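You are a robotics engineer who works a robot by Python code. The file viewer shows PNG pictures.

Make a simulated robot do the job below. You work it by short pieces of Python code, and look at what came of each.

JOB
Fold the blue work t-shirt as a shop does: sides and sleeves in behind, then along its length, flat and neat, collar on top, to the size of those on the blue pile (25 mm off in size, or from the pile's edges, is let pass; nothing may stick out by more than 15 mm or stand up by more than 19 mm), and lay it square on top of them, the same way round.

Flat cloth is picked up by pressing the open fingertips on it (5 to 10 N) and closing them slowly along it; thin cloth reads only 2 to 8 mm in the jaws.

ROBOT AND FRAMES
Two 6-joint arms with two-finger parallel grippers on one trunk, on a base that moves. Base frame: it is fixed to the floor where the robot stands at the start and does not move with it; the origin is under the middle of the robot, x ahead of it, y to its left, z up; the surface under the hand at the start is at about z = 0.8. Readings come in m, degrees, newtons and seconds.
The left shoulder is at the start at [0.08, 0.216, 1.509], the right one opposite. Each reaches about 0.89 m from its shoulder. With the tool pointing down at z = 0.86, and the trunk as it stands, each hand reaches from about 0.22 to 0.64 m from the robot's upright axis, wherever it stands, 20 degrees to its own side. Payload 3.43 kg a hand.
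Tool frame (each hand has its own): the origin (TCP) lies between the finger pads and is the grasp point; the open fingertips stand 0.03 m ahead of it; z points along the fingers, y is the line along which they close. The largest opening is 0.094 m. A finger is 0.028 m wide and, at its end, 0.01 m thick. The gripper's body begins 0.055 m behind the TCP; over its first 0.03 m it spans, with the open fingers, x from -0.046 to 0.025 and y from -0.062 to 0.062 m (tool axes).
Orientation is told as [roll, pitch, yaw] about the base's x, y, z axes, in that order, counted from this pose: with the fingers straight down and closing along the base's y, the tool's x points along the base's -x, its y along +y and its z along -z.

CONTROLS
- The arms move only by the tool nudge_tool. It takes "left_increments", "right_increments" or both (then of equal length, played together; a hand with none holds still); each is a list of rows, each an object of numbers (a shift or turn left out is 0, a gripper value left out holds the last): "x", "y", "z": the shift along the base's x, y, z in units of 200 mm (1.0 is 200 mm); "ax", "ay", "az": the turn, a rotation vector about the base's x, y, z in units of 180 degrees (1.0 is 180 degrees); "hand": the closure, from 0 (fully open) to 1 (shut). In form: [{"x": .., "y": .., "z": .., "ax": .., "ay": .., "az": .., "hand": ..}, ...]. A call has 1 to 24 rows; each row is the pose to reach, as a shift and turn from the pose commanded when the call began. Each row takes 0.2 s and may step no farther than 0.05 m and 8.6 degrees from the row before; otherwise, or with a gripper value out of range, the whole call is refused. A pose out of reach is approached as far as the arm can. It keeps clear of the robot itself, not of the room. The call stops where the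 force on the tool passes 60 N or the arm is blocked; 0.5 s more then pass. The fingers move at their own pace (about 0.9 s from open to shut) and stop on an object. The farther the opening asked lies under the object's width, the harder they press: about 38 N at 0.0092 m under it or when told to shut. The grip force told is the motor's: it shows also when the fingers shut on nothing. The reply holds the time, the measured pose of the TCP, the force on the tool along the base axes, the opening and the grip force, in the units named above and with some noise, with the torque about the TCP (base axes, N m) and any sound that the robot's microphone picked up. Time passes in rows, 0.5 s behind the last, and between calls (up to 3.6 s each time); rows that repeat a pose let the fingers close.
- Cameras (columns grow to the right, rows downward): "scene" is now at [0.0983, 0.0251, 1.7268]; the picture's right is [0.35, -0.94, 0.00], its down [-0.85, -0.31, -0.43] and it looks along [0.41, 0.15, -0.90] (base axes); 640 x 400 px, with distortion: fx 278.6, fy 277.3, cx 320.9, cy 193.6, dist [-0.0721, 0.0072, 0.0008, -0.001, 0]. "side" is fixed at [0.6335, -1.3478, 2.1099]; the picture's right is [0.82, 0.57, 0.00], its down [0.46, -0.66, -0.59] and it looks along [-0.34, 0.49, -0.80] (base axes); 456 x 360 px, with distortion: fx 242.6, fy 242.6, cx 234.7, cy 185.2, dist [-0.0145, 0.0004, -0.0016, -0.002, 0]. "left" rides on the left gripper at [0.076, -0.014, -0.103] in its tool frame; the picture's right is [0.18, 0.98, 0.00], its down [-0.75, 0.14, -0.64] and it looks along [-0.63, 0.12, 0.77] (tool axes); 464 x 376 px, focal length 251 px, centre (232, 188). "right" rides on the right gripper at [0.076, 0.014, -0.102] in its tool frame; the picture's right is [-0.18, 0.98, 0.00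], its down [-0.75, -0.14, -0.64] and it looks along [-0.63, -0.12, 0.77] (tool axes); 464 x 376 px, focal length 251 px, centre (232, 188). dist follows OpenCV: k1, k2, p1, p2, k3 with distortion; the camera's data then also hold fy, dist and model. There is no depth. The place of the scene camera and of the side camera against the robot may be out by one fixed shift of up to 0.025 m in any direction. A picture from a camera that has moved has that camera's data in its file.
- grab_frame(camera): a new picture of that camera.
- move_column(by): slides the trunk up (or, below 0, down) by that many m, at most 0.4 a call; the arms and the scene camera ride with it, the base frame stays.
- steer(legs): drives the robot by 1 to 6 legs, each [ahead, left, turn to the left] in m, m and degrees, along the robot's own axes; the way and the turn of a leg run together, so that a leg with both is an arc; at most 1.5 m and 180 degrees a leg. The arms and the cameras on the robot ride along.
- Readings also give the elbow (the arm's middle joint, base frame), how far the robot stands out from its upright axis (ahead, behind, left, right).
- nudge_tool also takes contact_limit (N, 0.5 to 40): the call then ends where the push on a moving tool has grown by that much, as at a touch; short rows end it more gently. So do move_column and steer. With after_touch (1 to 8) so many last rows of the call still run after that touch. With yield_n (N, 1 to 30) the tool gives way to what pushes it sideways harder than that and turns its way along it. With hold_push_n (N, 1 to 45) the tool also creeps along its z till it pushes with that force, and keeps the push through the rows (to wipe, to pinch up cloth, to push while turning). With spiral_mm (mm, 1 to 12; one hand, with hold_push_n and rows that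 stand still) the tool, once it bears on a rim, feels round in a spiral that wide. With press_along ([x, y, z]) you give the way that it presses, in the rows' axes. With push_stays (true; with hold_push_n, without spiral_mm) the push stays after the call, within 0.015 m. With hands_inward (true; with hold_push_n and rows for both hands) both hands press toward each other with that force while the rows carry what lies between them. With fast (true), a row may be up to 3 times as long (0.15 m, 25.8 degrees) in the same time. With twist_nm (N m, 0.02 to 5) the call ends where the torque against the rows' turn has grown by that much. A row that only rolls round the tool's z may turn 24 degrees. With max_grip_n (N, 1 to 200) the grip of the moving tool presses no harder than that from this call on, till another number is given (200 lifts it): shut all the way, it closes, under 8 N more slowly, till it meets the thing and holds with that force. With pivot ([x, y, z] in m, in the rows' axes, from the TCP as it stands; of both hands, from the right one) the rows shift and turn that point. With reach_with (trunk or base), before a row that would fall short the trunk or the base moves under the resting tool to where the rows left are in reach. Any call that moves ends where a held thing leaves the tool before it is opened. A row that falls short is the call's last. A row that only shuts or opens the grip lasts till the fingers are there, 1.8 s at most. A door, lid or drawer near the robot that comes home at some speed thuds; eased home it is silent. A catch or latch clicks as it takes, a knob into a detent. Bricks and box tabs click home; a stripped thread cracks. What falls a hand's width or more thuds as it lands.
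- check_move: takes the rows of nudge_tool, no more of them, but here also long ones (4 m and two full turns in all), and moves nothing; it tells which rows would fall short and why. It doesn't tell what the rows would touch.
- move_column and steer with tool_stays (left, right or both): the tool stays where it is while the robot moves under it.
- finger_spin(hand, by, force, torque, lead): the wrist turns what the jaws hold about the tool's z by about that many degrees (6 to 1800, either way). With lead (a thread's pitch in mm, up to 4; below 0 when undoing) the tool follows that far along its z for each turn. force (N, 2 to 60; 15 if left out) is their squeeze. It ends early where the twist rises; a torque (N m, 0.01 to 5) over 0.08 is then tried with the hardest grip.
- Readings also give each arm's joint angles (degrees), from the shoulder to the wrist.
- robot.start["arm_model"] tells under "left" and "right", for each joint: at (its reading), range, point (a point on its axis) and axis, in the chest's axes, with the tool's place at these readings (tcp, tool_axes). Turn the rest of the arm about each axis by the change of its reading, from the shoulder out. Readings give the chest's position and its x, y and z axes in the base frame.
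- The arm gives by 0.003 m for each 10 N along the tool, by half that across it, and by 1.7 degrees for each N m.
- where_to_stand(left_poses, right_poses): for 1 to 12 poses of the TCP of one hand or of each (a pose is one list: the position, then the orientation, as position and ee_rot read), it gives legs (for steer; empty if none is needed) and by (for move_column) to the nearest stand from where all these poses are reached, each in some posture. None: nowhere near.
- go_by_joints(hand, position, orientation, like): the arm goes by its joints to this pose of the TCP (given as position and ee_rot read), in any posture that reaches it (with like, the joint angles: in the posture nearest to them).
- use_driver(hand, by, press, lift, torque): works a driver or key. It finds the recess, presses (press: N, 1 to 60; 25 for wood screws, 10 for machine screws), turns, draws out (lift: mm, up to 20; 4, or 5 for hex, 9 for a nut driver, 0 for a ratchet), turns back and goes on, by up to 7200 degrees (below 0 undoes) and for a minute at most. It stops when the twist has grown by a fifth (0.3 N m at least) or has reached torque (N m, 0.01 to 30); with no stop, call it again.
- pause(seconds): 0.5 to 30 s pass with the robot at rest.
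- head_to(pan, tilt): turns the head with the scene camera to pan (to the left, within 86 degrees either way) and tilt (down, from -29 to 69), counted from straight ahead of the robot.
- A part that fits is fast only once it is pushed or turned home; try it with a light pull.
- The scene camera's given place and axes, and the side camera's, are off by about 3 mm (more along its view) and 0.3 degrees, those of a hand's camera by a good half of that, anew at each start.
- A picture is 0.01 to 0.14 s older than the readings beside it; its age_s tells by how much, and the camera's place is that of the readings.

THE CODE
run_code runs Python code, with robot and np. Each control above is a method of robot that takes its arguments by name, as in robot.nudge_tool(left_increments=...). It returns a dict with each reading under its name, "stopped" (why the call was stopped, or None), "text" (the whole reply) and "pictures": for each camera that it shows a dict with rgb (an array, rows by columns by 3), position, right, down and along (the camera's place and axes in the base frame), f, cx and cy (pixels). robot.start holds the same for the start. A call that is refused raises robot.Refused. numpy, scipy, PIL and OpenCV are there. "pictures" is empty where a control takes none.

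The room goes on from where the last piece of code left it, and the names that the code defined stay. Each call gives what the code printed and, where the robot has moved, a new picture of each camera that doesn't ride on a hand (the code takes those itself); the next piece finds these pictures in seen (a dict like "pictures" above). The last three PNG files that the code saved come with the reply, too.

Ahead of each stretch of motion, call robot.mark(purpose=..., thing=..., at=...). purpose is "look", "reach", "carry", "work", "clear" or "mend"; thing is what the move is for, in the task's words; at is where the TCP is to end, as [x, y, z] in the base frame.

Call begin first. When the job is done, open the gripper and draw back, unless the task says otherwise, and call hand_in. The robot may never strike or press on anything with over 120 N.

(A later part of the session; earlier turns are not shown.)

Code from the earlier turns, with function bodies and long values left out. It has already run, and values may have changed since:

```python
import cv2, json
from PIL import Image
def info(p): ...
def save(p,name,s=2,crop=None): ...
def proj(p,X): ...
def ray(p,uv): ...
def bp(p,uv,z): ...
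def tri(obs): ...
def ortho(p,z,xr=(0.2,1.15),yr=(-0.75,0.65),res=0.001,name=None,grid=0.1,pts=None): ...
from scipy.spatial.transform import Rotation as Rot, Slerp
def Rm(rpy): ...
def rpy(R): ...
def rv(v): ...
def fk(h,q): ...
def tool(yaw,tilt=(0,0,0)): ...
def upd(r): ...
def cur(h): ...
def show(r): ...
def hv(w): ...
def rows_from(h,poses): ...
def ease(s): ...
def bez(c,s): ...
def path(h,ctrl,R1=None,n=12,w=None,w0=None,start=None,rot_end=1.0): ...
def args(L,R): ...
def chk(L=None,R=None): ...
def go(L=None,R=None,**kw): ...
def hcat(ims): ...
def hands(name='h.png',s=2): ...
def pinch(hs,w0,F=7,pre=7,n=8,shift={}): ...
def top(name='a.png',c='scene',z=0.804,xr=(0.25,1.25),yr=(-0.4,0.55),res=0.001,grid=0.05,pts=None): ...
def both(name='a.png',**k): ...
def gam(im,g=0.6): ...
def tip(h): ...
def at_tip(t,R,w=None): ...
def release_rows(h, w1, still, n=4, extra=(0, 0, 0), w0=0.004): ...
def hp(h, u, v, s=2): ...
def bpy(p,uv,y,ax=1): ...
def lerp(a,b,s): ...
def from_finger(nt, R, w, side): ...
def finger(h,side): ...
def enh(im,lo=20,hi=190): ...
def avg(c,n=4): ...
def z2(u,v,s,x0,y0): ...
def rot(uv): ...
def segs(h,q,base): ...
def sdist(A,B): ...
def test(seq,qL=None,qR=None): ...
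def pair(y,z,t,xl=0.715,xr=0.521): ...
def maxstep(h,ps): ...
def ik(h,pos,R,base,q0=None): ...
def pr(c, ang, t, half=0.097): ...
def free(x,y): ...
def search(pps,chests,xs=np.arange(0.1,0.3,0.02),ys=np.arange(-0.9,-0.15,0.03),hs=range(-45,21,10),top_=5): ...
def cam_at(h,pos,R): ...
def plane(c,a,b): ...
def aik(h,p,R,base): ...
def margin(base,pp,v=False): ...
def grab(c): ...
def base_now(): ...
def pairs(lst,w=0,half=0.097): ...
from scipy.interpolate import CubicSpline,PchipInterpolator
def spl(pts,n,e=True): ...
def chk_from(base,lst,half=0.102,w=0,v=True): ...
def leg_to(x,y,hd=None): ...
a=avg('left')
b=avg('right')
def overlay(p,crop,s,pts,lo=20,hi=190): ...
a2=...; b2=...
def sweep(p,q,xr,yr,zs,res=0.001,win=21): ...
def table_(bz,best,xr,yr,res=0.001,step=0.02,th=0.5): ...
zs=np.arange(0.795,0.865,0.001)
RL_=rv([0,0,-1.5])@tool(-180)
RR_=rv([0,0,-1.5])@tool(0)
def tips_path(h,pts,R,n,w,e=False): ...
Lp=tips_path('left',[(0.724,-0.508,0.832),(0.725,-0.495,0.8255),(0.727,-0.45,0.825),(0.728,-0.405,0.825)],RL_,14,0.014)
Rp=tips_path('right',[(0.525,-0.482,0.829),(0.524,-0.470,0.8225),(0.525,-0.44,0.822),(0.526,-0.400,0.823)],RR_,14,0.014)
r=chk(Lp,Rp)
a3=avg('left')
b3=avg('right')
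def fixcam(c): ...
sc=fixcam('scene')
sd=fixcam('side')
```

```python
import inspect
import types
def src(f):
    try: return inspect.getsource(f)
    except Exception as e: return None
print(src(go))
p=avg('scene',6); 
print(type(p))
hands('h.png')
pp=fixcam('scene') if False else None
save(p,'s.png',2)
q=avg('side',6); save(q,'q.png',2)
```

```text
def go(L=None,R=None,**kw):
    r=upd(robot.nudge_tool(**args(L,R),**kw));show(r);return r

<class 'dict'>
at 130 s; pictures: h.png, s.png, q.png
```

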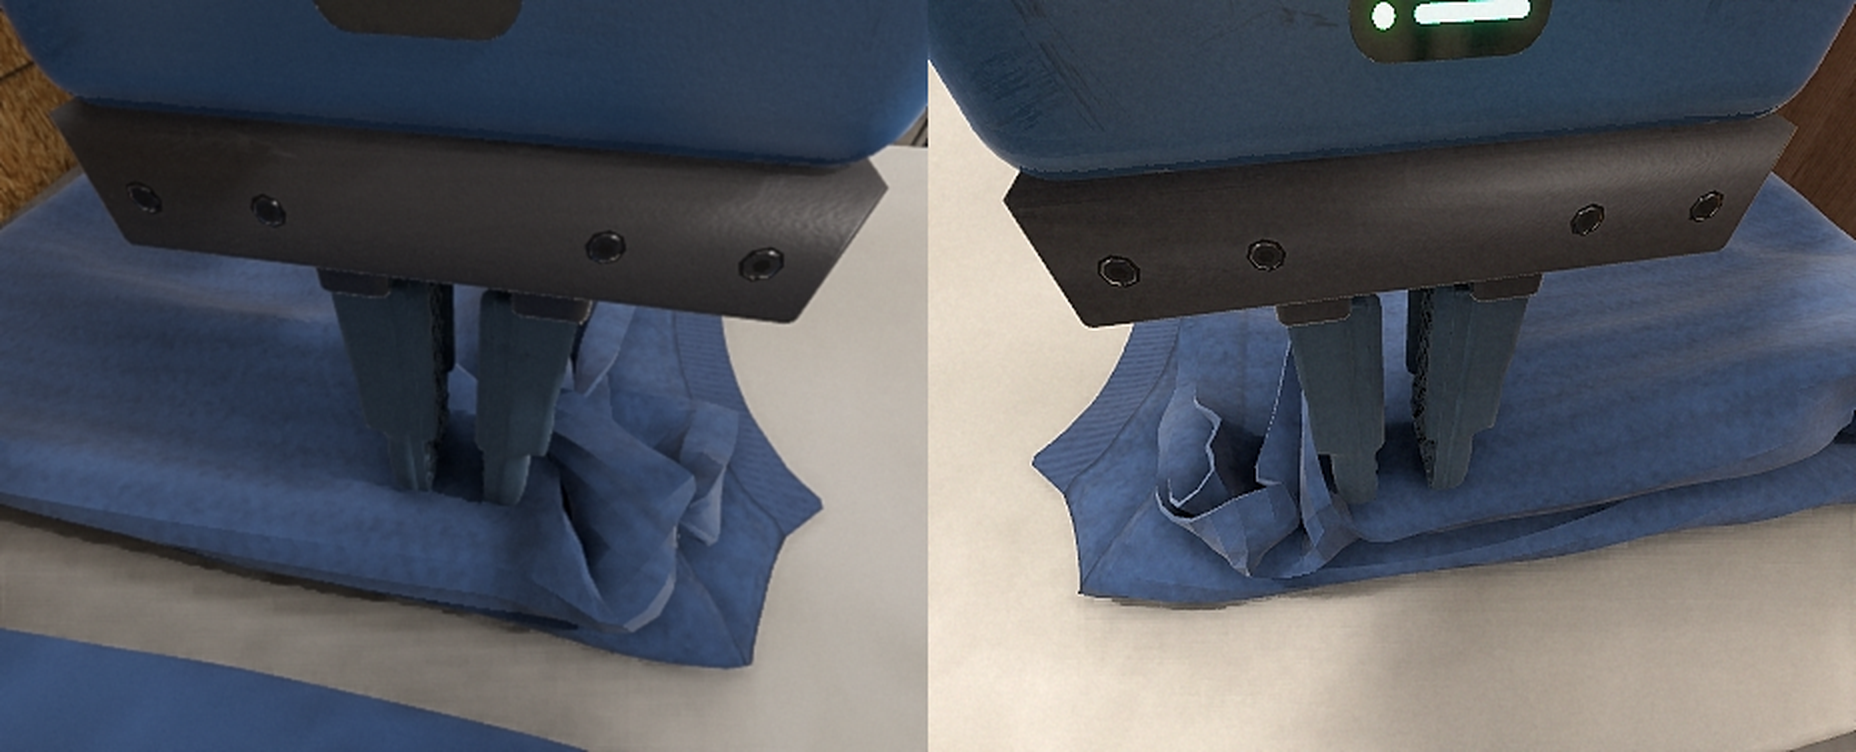

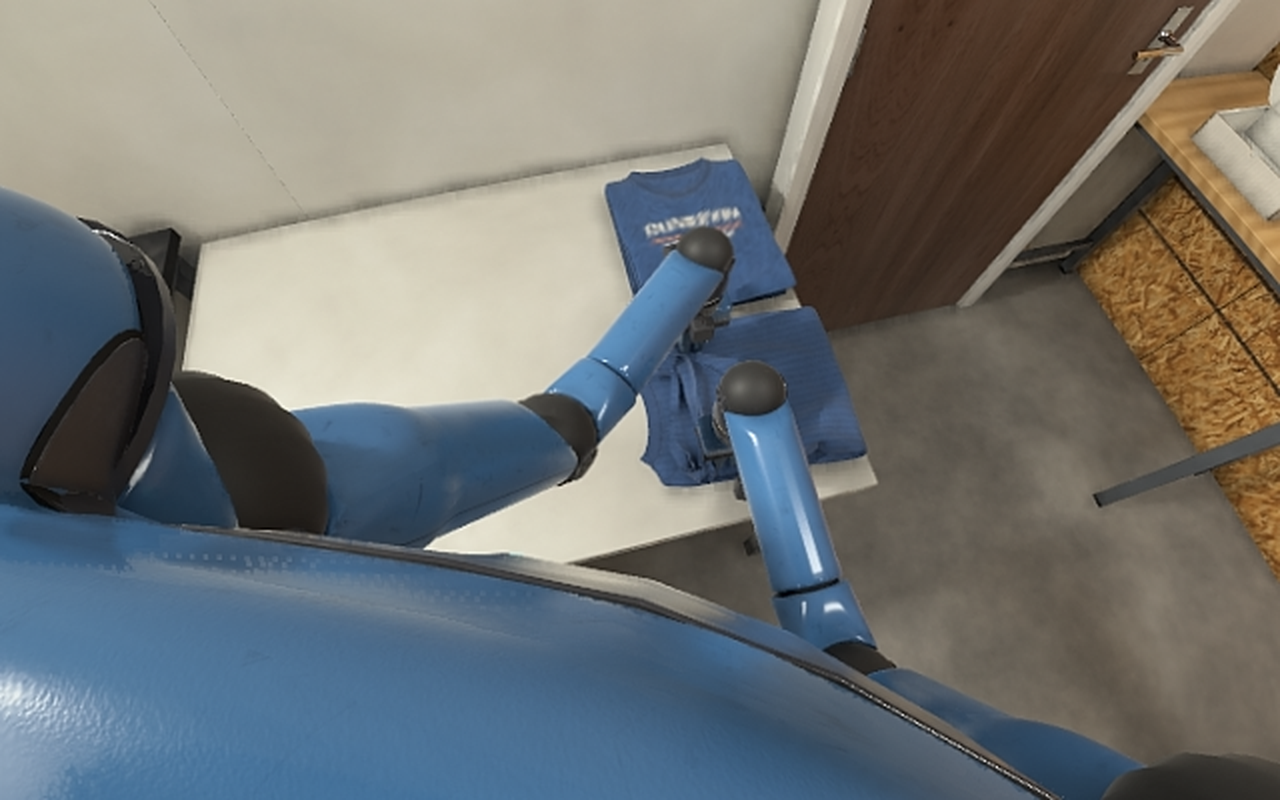

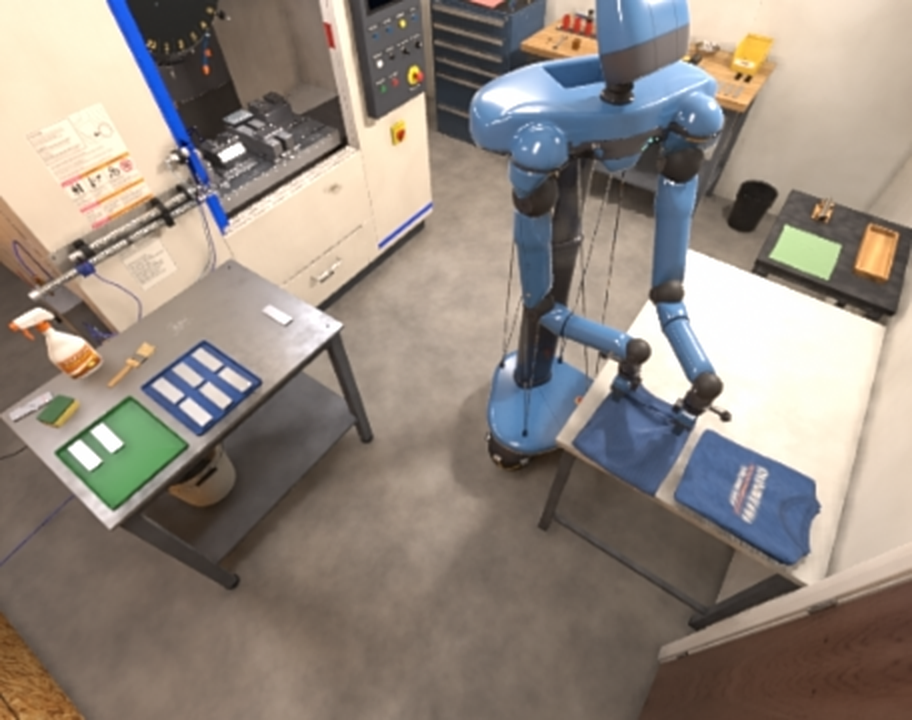

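```python
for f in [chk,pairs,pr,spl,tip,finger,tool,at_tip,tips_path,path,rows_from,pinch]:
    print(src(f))
L=avg('left',6);R=avg('right',6)
Li=L['rgb'][::-1,::-1];Ri=R['rgb'][::-1,::-1]
save(gam(enh(Li[130:350,220:440],10,170),0.8),'l.png',5)
save(gam(enh(Ri[130:350,30:250],10,190),0.8),'r.png',5)
s=avg('scene',8)
save(gam(enh(s['rgb'][140:260,300:450],10,190),0.8),'s.png',8)
```

```text
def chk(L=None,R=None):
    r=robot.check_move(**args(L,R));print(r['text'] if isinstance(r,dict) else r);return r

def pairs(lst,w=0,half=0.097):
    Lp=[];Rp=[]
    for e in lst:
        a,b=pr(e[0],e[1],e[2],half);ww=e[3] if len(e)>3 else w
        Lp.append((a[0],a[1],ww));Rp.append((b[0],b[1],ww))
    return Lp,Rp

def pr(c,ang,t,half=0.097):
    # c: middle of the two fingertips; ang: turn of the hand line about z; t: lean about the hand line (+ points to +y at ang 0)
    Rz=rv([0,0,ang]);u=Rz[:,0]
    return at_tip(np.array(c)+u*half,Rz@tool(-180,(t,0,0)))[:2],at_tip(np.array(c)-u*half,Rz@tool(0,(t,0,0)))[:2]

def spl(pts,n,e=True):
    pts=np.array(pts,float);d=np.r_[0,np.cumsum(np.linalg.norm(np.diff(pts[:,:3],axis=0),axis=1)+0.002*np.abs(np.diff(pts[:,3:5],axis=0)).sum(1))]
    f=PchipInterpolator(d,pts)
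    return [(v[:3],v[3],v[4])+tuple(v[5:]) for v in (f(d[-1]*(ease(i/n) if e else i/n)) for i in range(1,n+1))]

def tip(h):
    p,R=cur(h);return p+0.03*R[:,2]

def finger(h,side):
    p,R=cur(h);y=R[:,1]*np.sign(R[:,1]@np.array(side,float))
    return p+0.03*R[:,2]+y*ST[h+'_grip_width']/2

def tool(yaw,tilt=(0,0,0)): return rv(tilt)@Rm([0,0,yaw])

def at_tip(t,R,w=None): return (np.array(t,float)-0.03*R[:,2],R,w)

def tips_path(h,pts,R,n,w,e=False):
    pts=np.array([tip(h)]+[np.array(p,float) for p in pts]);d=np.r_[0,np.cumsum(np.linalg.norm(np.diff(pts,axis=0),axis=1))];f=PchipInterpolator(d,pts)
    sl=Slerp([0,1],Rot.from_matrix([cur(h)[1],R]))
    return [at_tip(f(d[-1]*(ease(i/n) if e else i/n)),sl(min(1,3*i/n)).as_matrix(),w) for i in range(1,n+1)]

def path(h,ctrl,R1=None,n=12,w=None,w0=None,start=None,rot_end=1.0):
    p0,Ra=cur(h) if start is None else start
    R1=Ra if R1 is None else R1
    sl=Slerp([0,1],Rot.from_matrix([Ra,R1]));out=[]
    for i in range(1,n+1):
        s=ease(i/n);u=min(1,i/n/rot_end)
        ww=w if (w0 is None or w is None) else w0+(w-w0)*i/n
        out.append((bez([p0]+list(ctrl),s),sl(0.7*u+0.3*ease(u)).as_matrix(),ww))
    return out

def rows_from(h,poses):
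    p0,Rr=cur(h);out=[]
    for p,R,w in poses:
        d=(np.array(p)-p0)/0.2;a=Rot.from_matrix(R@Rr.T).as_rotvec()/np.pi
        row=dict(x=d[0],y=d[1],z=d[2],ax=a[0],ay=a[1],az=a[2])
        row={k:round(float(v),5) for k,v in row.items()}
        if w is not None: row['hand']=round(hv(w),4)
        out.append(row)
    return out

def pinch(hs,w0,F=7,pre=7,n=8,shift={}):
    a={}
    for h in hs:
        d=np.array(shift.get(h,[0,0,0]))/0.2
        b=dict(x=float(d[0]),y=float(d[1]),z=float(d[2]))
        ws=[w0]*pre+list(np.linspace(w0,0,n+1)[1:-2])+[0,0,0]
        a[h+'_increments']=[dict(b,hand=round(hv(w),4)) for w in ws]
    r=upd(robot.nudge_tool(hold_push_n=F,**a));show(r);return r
at 130 s; pictures: l.png, r.png, s.png
```

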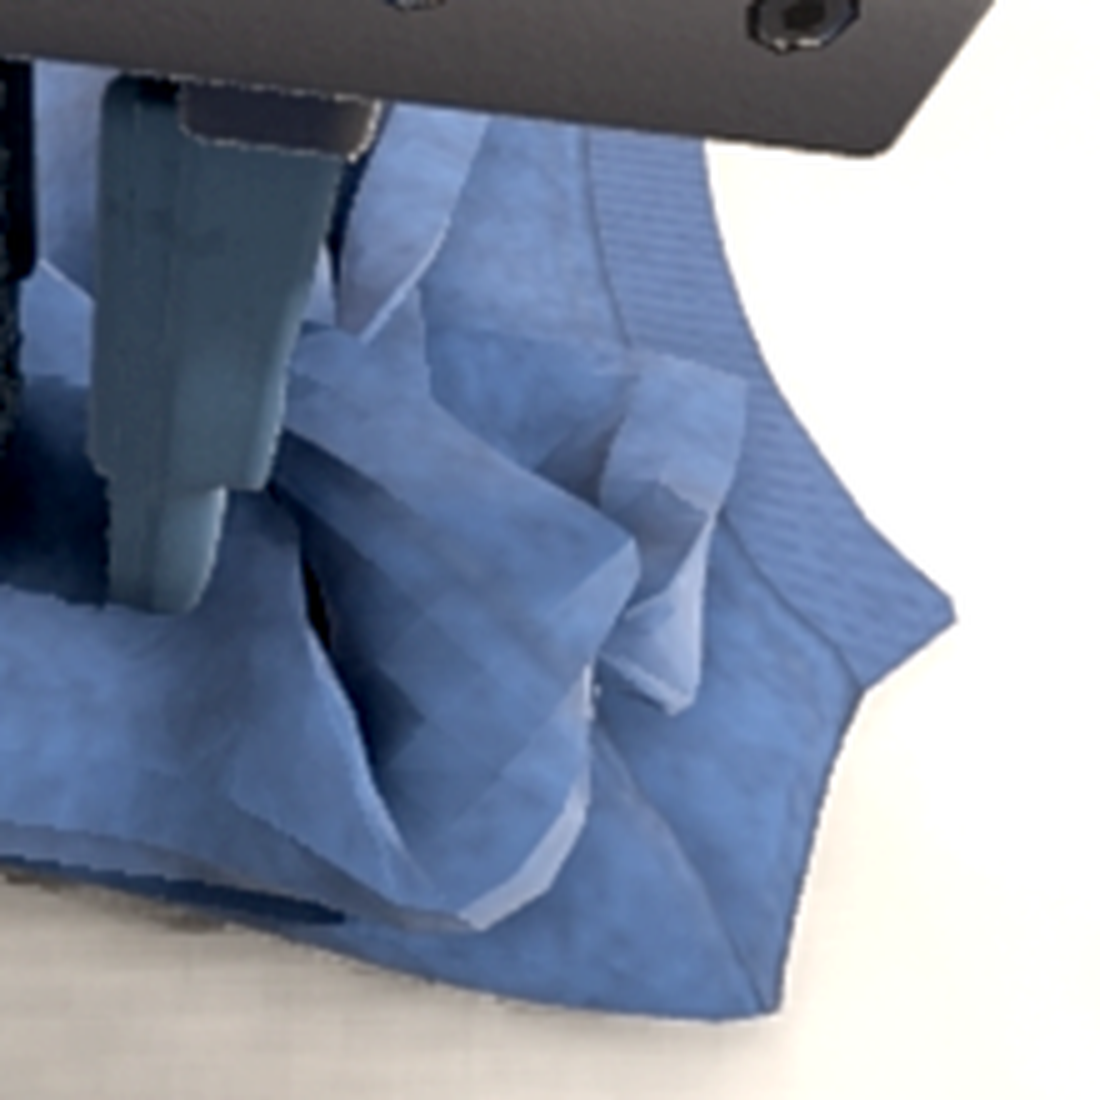

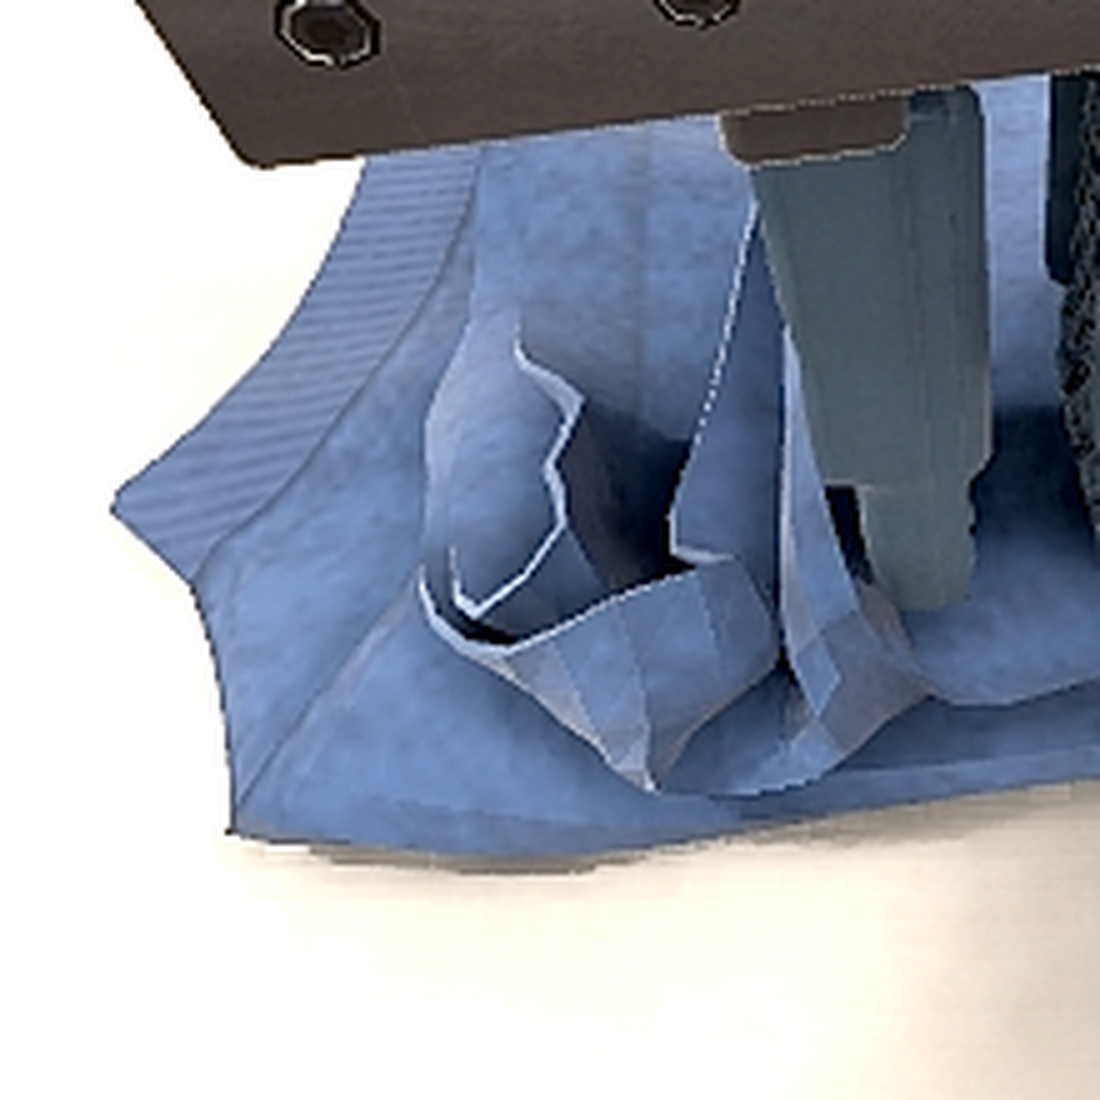

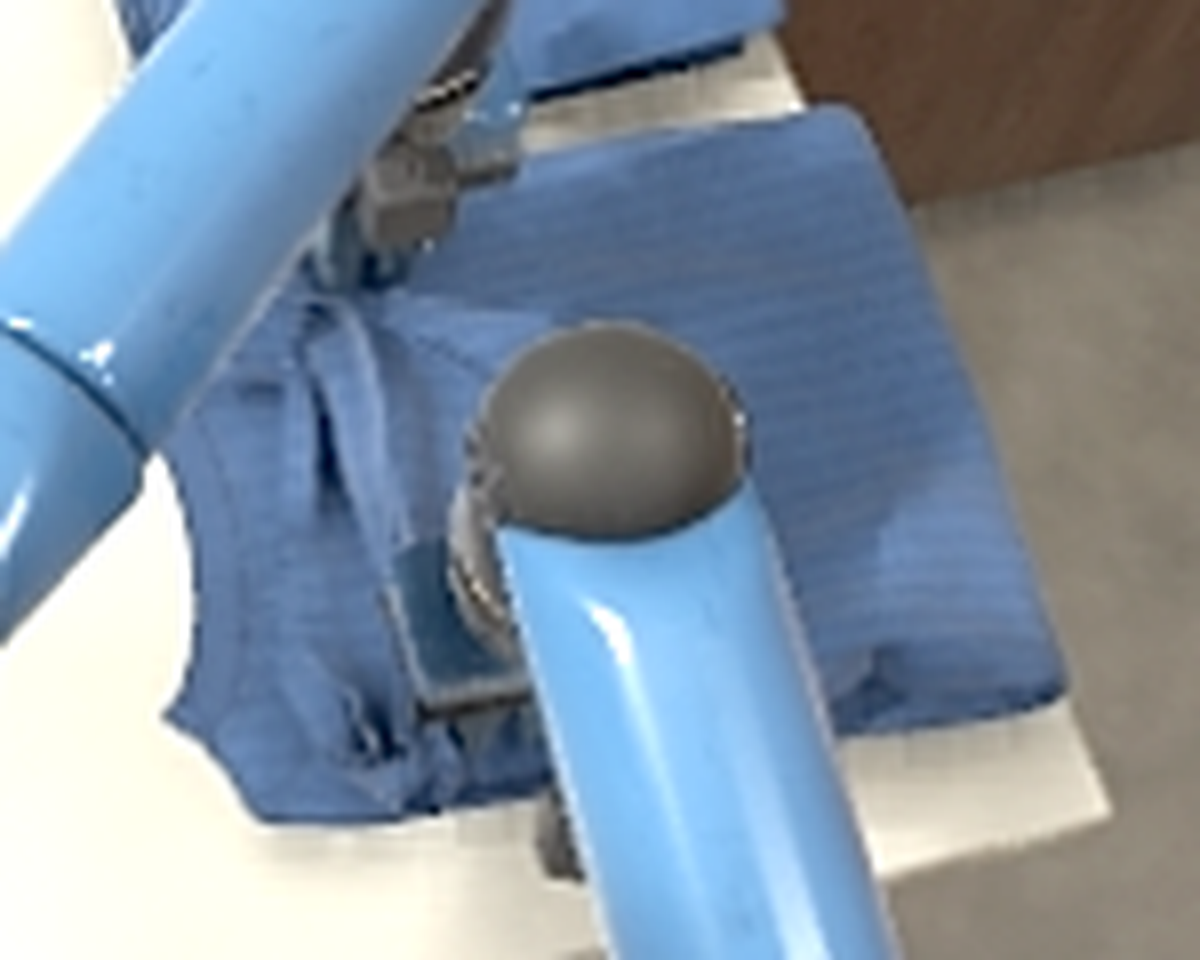

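```python
YAW={'left':-181.5,'right':-1.5}
T0={h:tip(h)-np.array([0.0004,0.017,0]) for h in YAW}
def spread(h,w,zT,zL,dy=0):
    th=np.degrees(np.arcsin((zL-zT)/(w+0.01)))
    Rz=rv([0,0,-1.5]);R=Rz@tool(YAW[h]+1.5,(th,0,0))
    y=R[:,1]*np.sign(R[1,1])
    T=np.array([T0[h][0],T0[h][1]+dy,zT])
    return at_tip(T+y*(0.01+w/2),R,w)
ws=[0.014,0.014,0.0175,0.021,0.0245]+list(np.linspace(0.0245,0.056,10)[1:])
zT=[0.8215,0.819,0.8165,0.815,0.814]+[0.814]*9
Ls=[spread('left',w,z,0.8245) for w,z in zip(ws,zT)]
Rs=[spread('right',w,z,0.824) for w,z in zip(ws,zT)]
print(maxstep('left',Ls),maxstep('right',Rs),T0)
r=chk(Ls,Rs)
for a in Rs: print(np.round(a[0],4),np.round(a[1][:,2],2))
```

```text
(np.float64(0.004), np.float64(7.08)) (np.float64(0.0036), np.float64(6.18)) {'left': array([ 0.72730146, -0.42174766,  0.82450005]), 'right': array([ 0.52474492, -0.41740331,  0.82300023])}
every row is in reach
[ 0.5251 -0.4036  0.8531] [ 0.    0.1  -0.99]
[ 0.525  -0.407   0.8519] [ 0.01  0.21 -0.98]
[ 0.525  -0.4075  0.8505] [ 0.01  0.27 -0.96]
[ 0.525  -0.4065  0.8497] [ 0.01  0.29 -0.96]
[ 0.5251 -0.4048  0.8492] [ 0.01  0.29 -0.96]
[ 0.5251 -0.4021  0.8493] [ 0.01  0.26 -0.96]
[ 0.5252 -0.3996  0.8493] [ 0.01  0.24 -0.97]
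[ 0.5253 -0.3973  0.8494] [ 0.01  0.22 -0.97]
[ 0.5253 -0.395   0.8494] [ 0.01  0.21 -0.98]
[ 0.5254 -0.3928  0.8494] [ 0.01  0.19 -0.98]
[ 0.5254 -0.3906  0.8494] [ 0.    0.18 -0.98]
[ 0.5255 -0.3885  0.8494] [ 0.    0.17 -0.99]
[ 0.5256 -0.3864  0.8494] [ 0.    0.16 -0.99]
[ 0.5256 -0.3844  0.8494] [ 0.    0.15 -0.99]
at 130 s; pictures: scene, side
```

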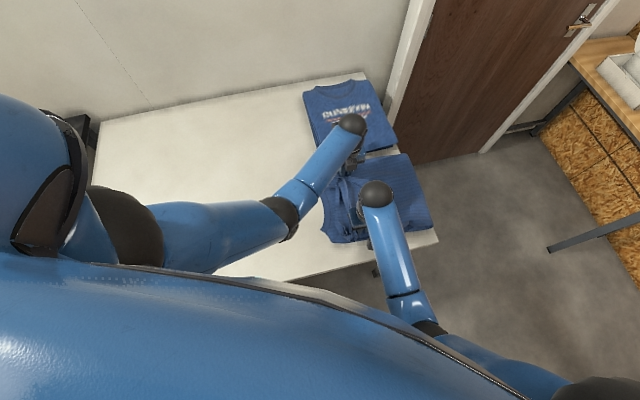

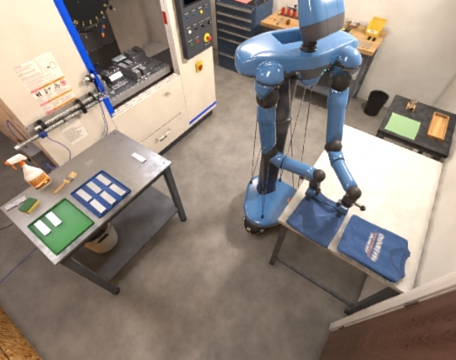

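```python
robot.mark(purpose='mend',thing='hem of the blue t-shirt',at=[0.526,-0.384,0.849])
r=go(Ls,Rs)
hands()
```

```text
stopped None t 133.0 base [0.2057, -0.1723, -34.3] chest [0.2036, -0.1724, 1.4075]
left [0.7282, -0.3888, 0.85] [-9.1, 0.0, 178.4] F [0.6, -1.2, 1.3] w 0.0557 0.4 [-14.3, 26.0, 0.0, 62.4, -6.2, -95.1, -133.2]
right [0.5259, -0.3846, 0.8497] [8.9, -0.4, -1.5] F [1.0, -2.2, -0.4] w 0.056 0.4 [-31.2, 3.1, 0.0, 94.4, 8.9, -97.3, -0.5]
["left joints allow a turn about the tool's z of: [40.0, -300.0]", "right joints allow a turn about the tool's z of: [170.0, -170.0]"]
at 133 s; pictures: scene, side, h.png
```

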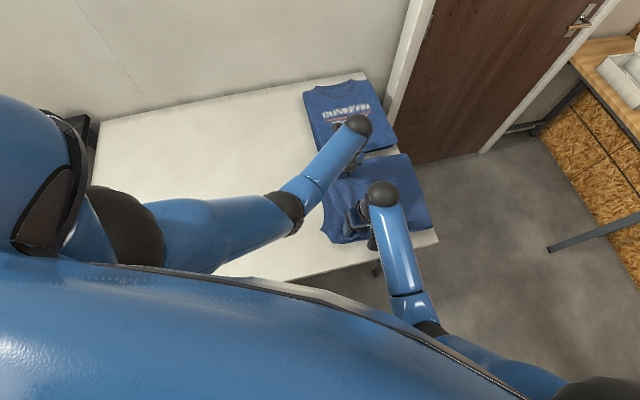

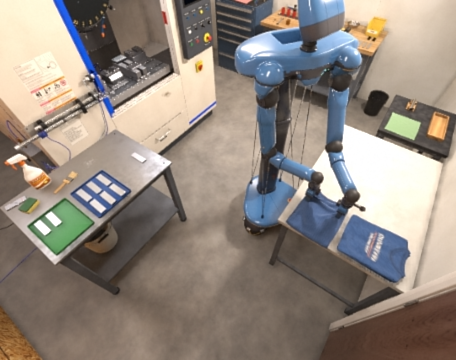

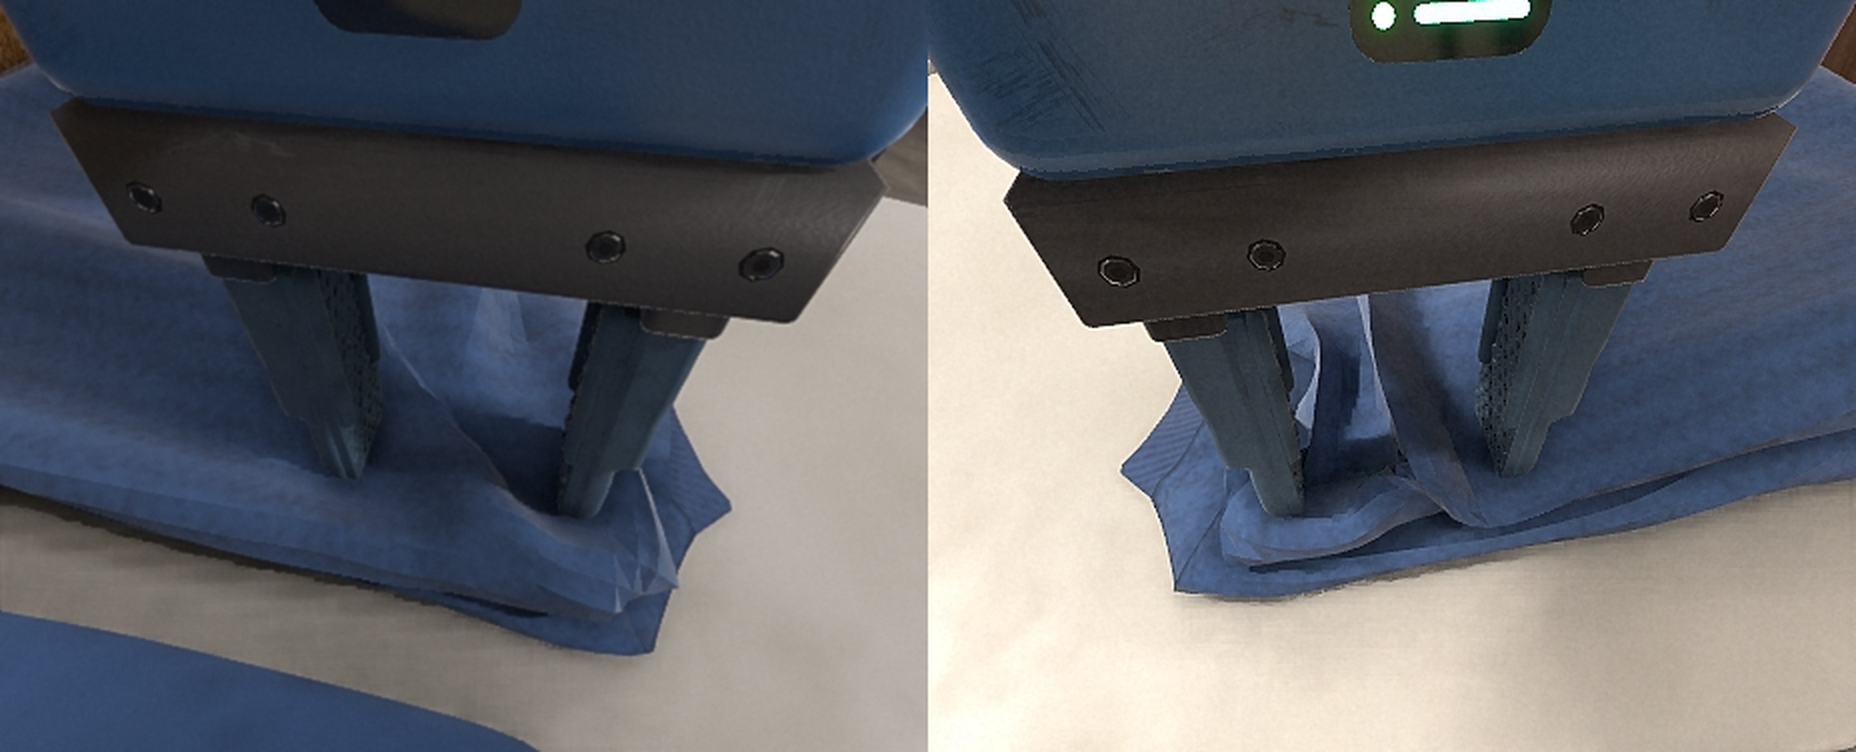

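```python
L=avg('left',6);R=avg('right',6)
Li=L['rgb'][::-1,::-1];Ri=R['rgb'][::-1,::-1]
save(gam(enh(Li[130:350,160:400],10,170),0.8),'l.png',5)
save(gam(enh(Ri[130:330,80:340],10,190),0.8),'r.png',5)
s=avg('scene',8)
save(gam(enh(s['rgb'][140:260,300:450],10,190),0.8),'s.png',8)
print(tip('left'),tip('right'),finger('left',[0,1,0]),finger('right',[0,1,0]))
```

```text
[ 0.72833248 -0.38405711  0.82037759] [ 0.52622834 -0.3799657   0.82006193] [ 0.72910031 -0.35656835  0.82478229] [ 0.52692224 -0.35231151  0.82439371]
at 133 s; pictures: l.png, r.png, s.png
```

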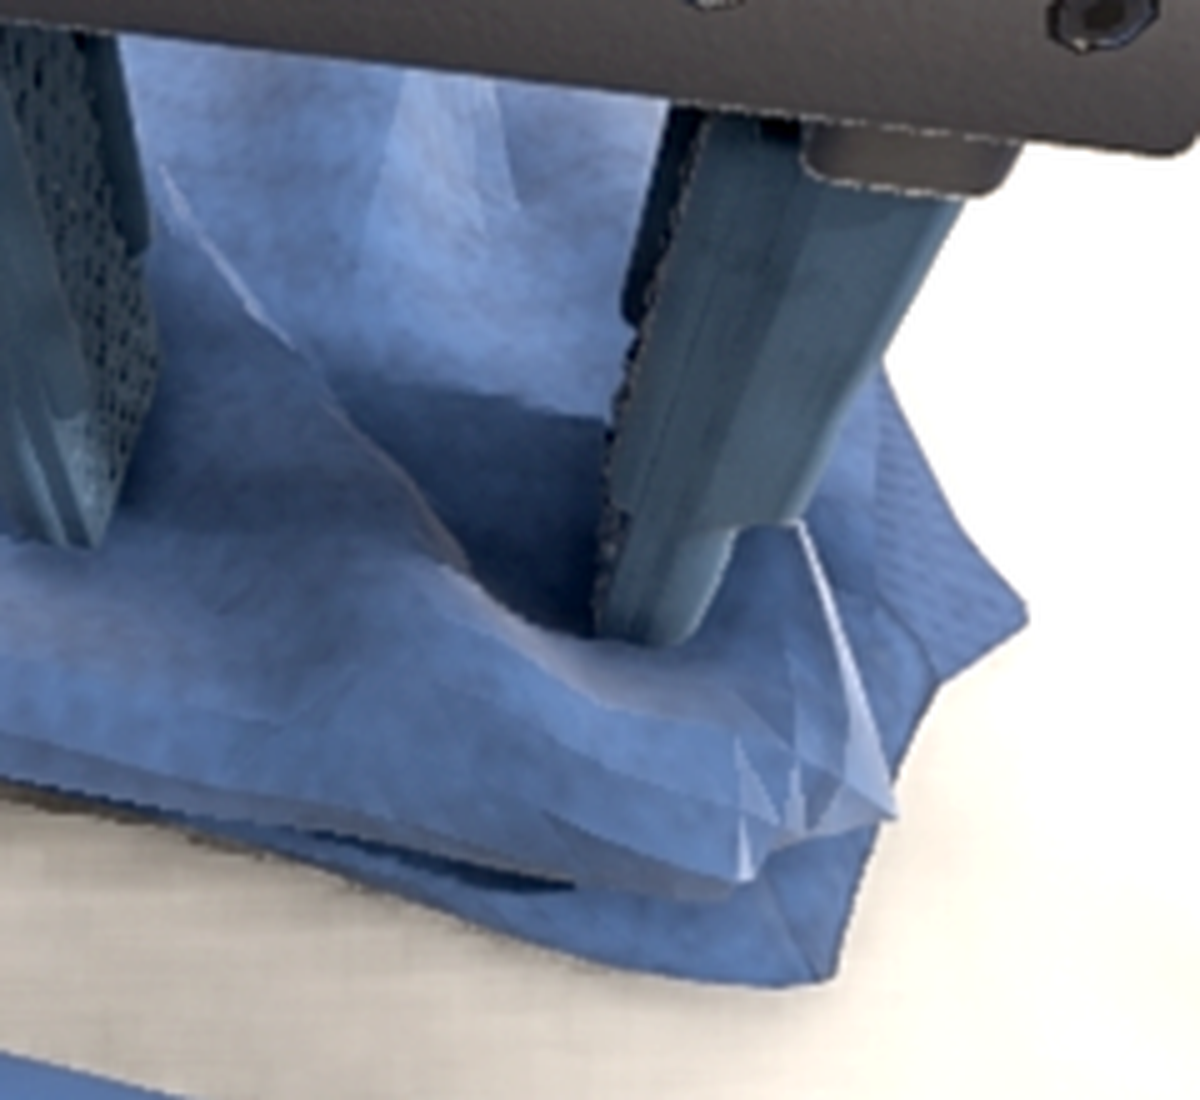

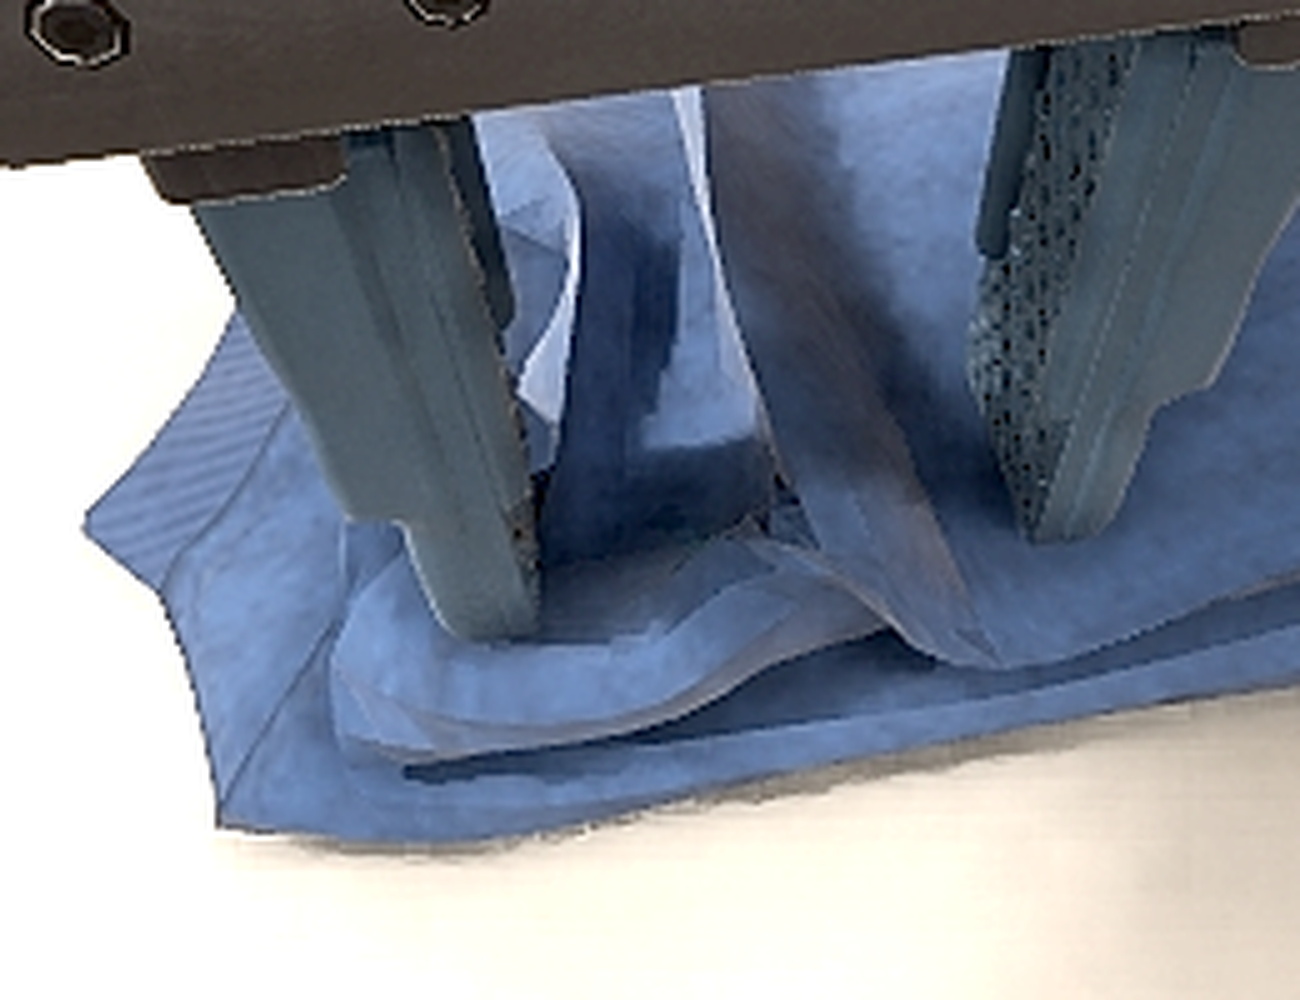

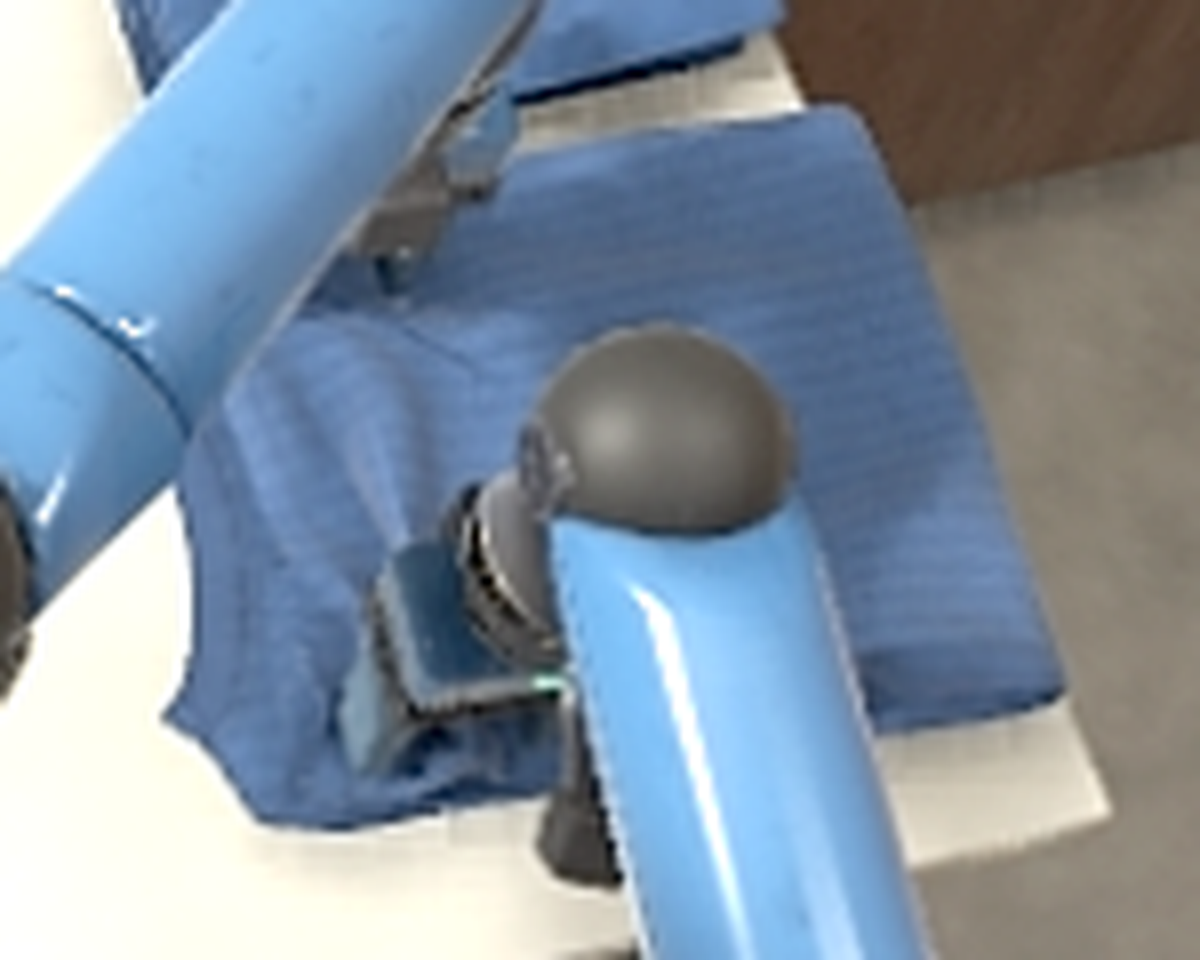

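```python
n=9
Ls=[spread('left',w,0.8135,0.8245) for w in np.linspace(0.056,0.086,n+1)[1:]]
Rs=[spread('right',w,0.813,0.8235) for w in np.linspace(0.056,0.092,n+1)[1:]]
robot.mark(purpose='mend',thing='hem of the blue t-shirt',at=[float(v) for v in Rs[-1][0]])
r=go(Ls,Rs)
hands()
s=avg('scene',8)
save(gam(enh(s['rgb'][140:260,300:450],10,190),0.8),'s.png',8)
```

```text
stopped None t 135.7 base [0.2057, -0.1723, -34.3] chest [0.2039, -0.1727, 1.4075]
left [0.7291, -0.3732, 0.849] [-6.8, 0.4, 178.7] F [-1.7, -1.4, -0.3] w 0.0856 0.1 [-12.5, 22.5, 0.0, 68.0, -5.0, -95.1, -134.7]
right [0.5261, -0.3647, 0.8481] [5.9, 0.4, -1.6] F [0.2, -1.0, -0.3] w 0.0919 0.2 [-35.8, 3.5, 0.0, 93.9, 6.0, -97.4, 3.9]
["left joints allow a turn about the tool's z of: [30.0, -300.0]", "right joints allow a turn about the tool's z of: [160.0, -170.0]"]
at 136 s; pictures: scene, side, h.png, s.png
```

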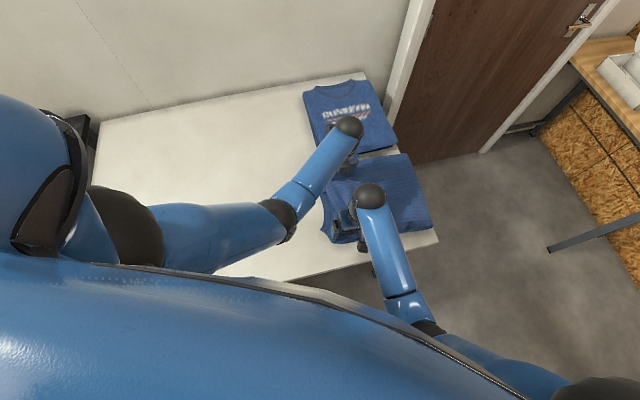

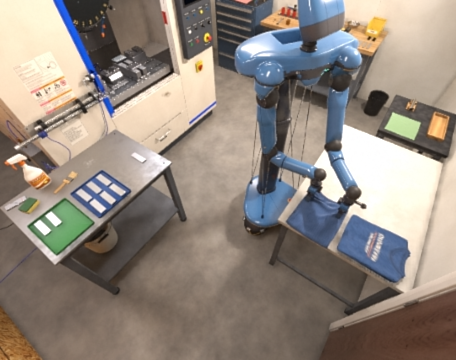

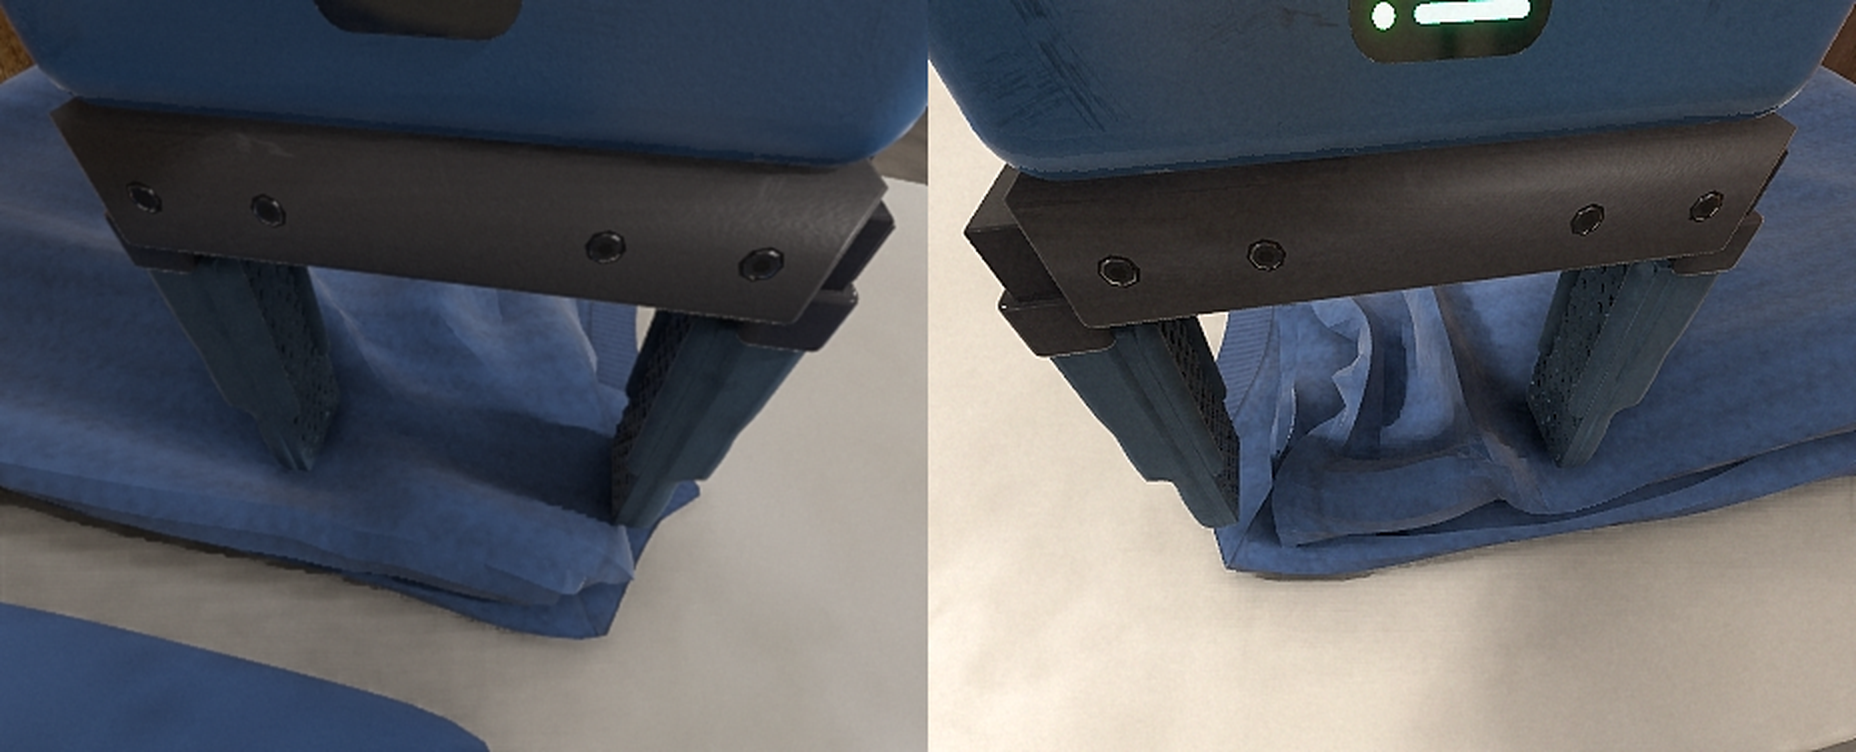

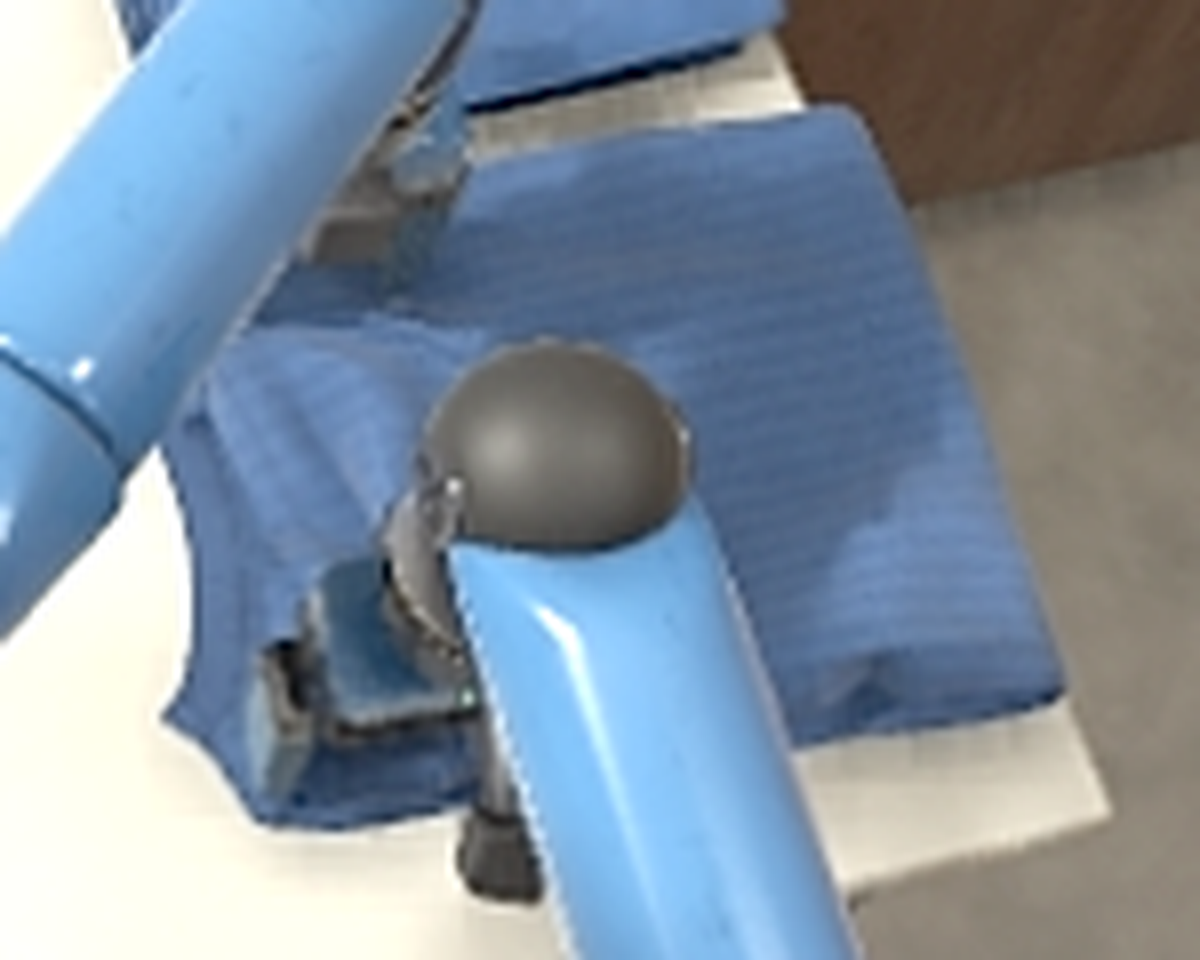

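```python
L=avg('left',6);R=avg('right',6)
Li=L['rgb'][::-1,::-1];Ri=R['rgb'][::-1,::-1]
save(gam(enh(Li[130:330,140:380],10,170),0.8),'l.png',5)
save(gam(enh(Ri[130:300,120:330],10,190),0.8),'r.png',7)
s=avg('side',8)
save(gam(enh(s['rgb'][170:260,275:365],10,220),0.8),'s.png',10)
print(tip('left'),tip('right'),finger('left',[0,1,0]),finger('right',[0,1,0]))
```

```text
[ 0.7293885  -0.36965351  0.81921176] [ 0.52597786 -0.36161161  0.81825964] [ 0.73031732 -0.32716473  0.82427933] [ 0.52728702 -0.31592376  0.82298284]
at 136 s; pictures: l.png, r.png, s.png
```

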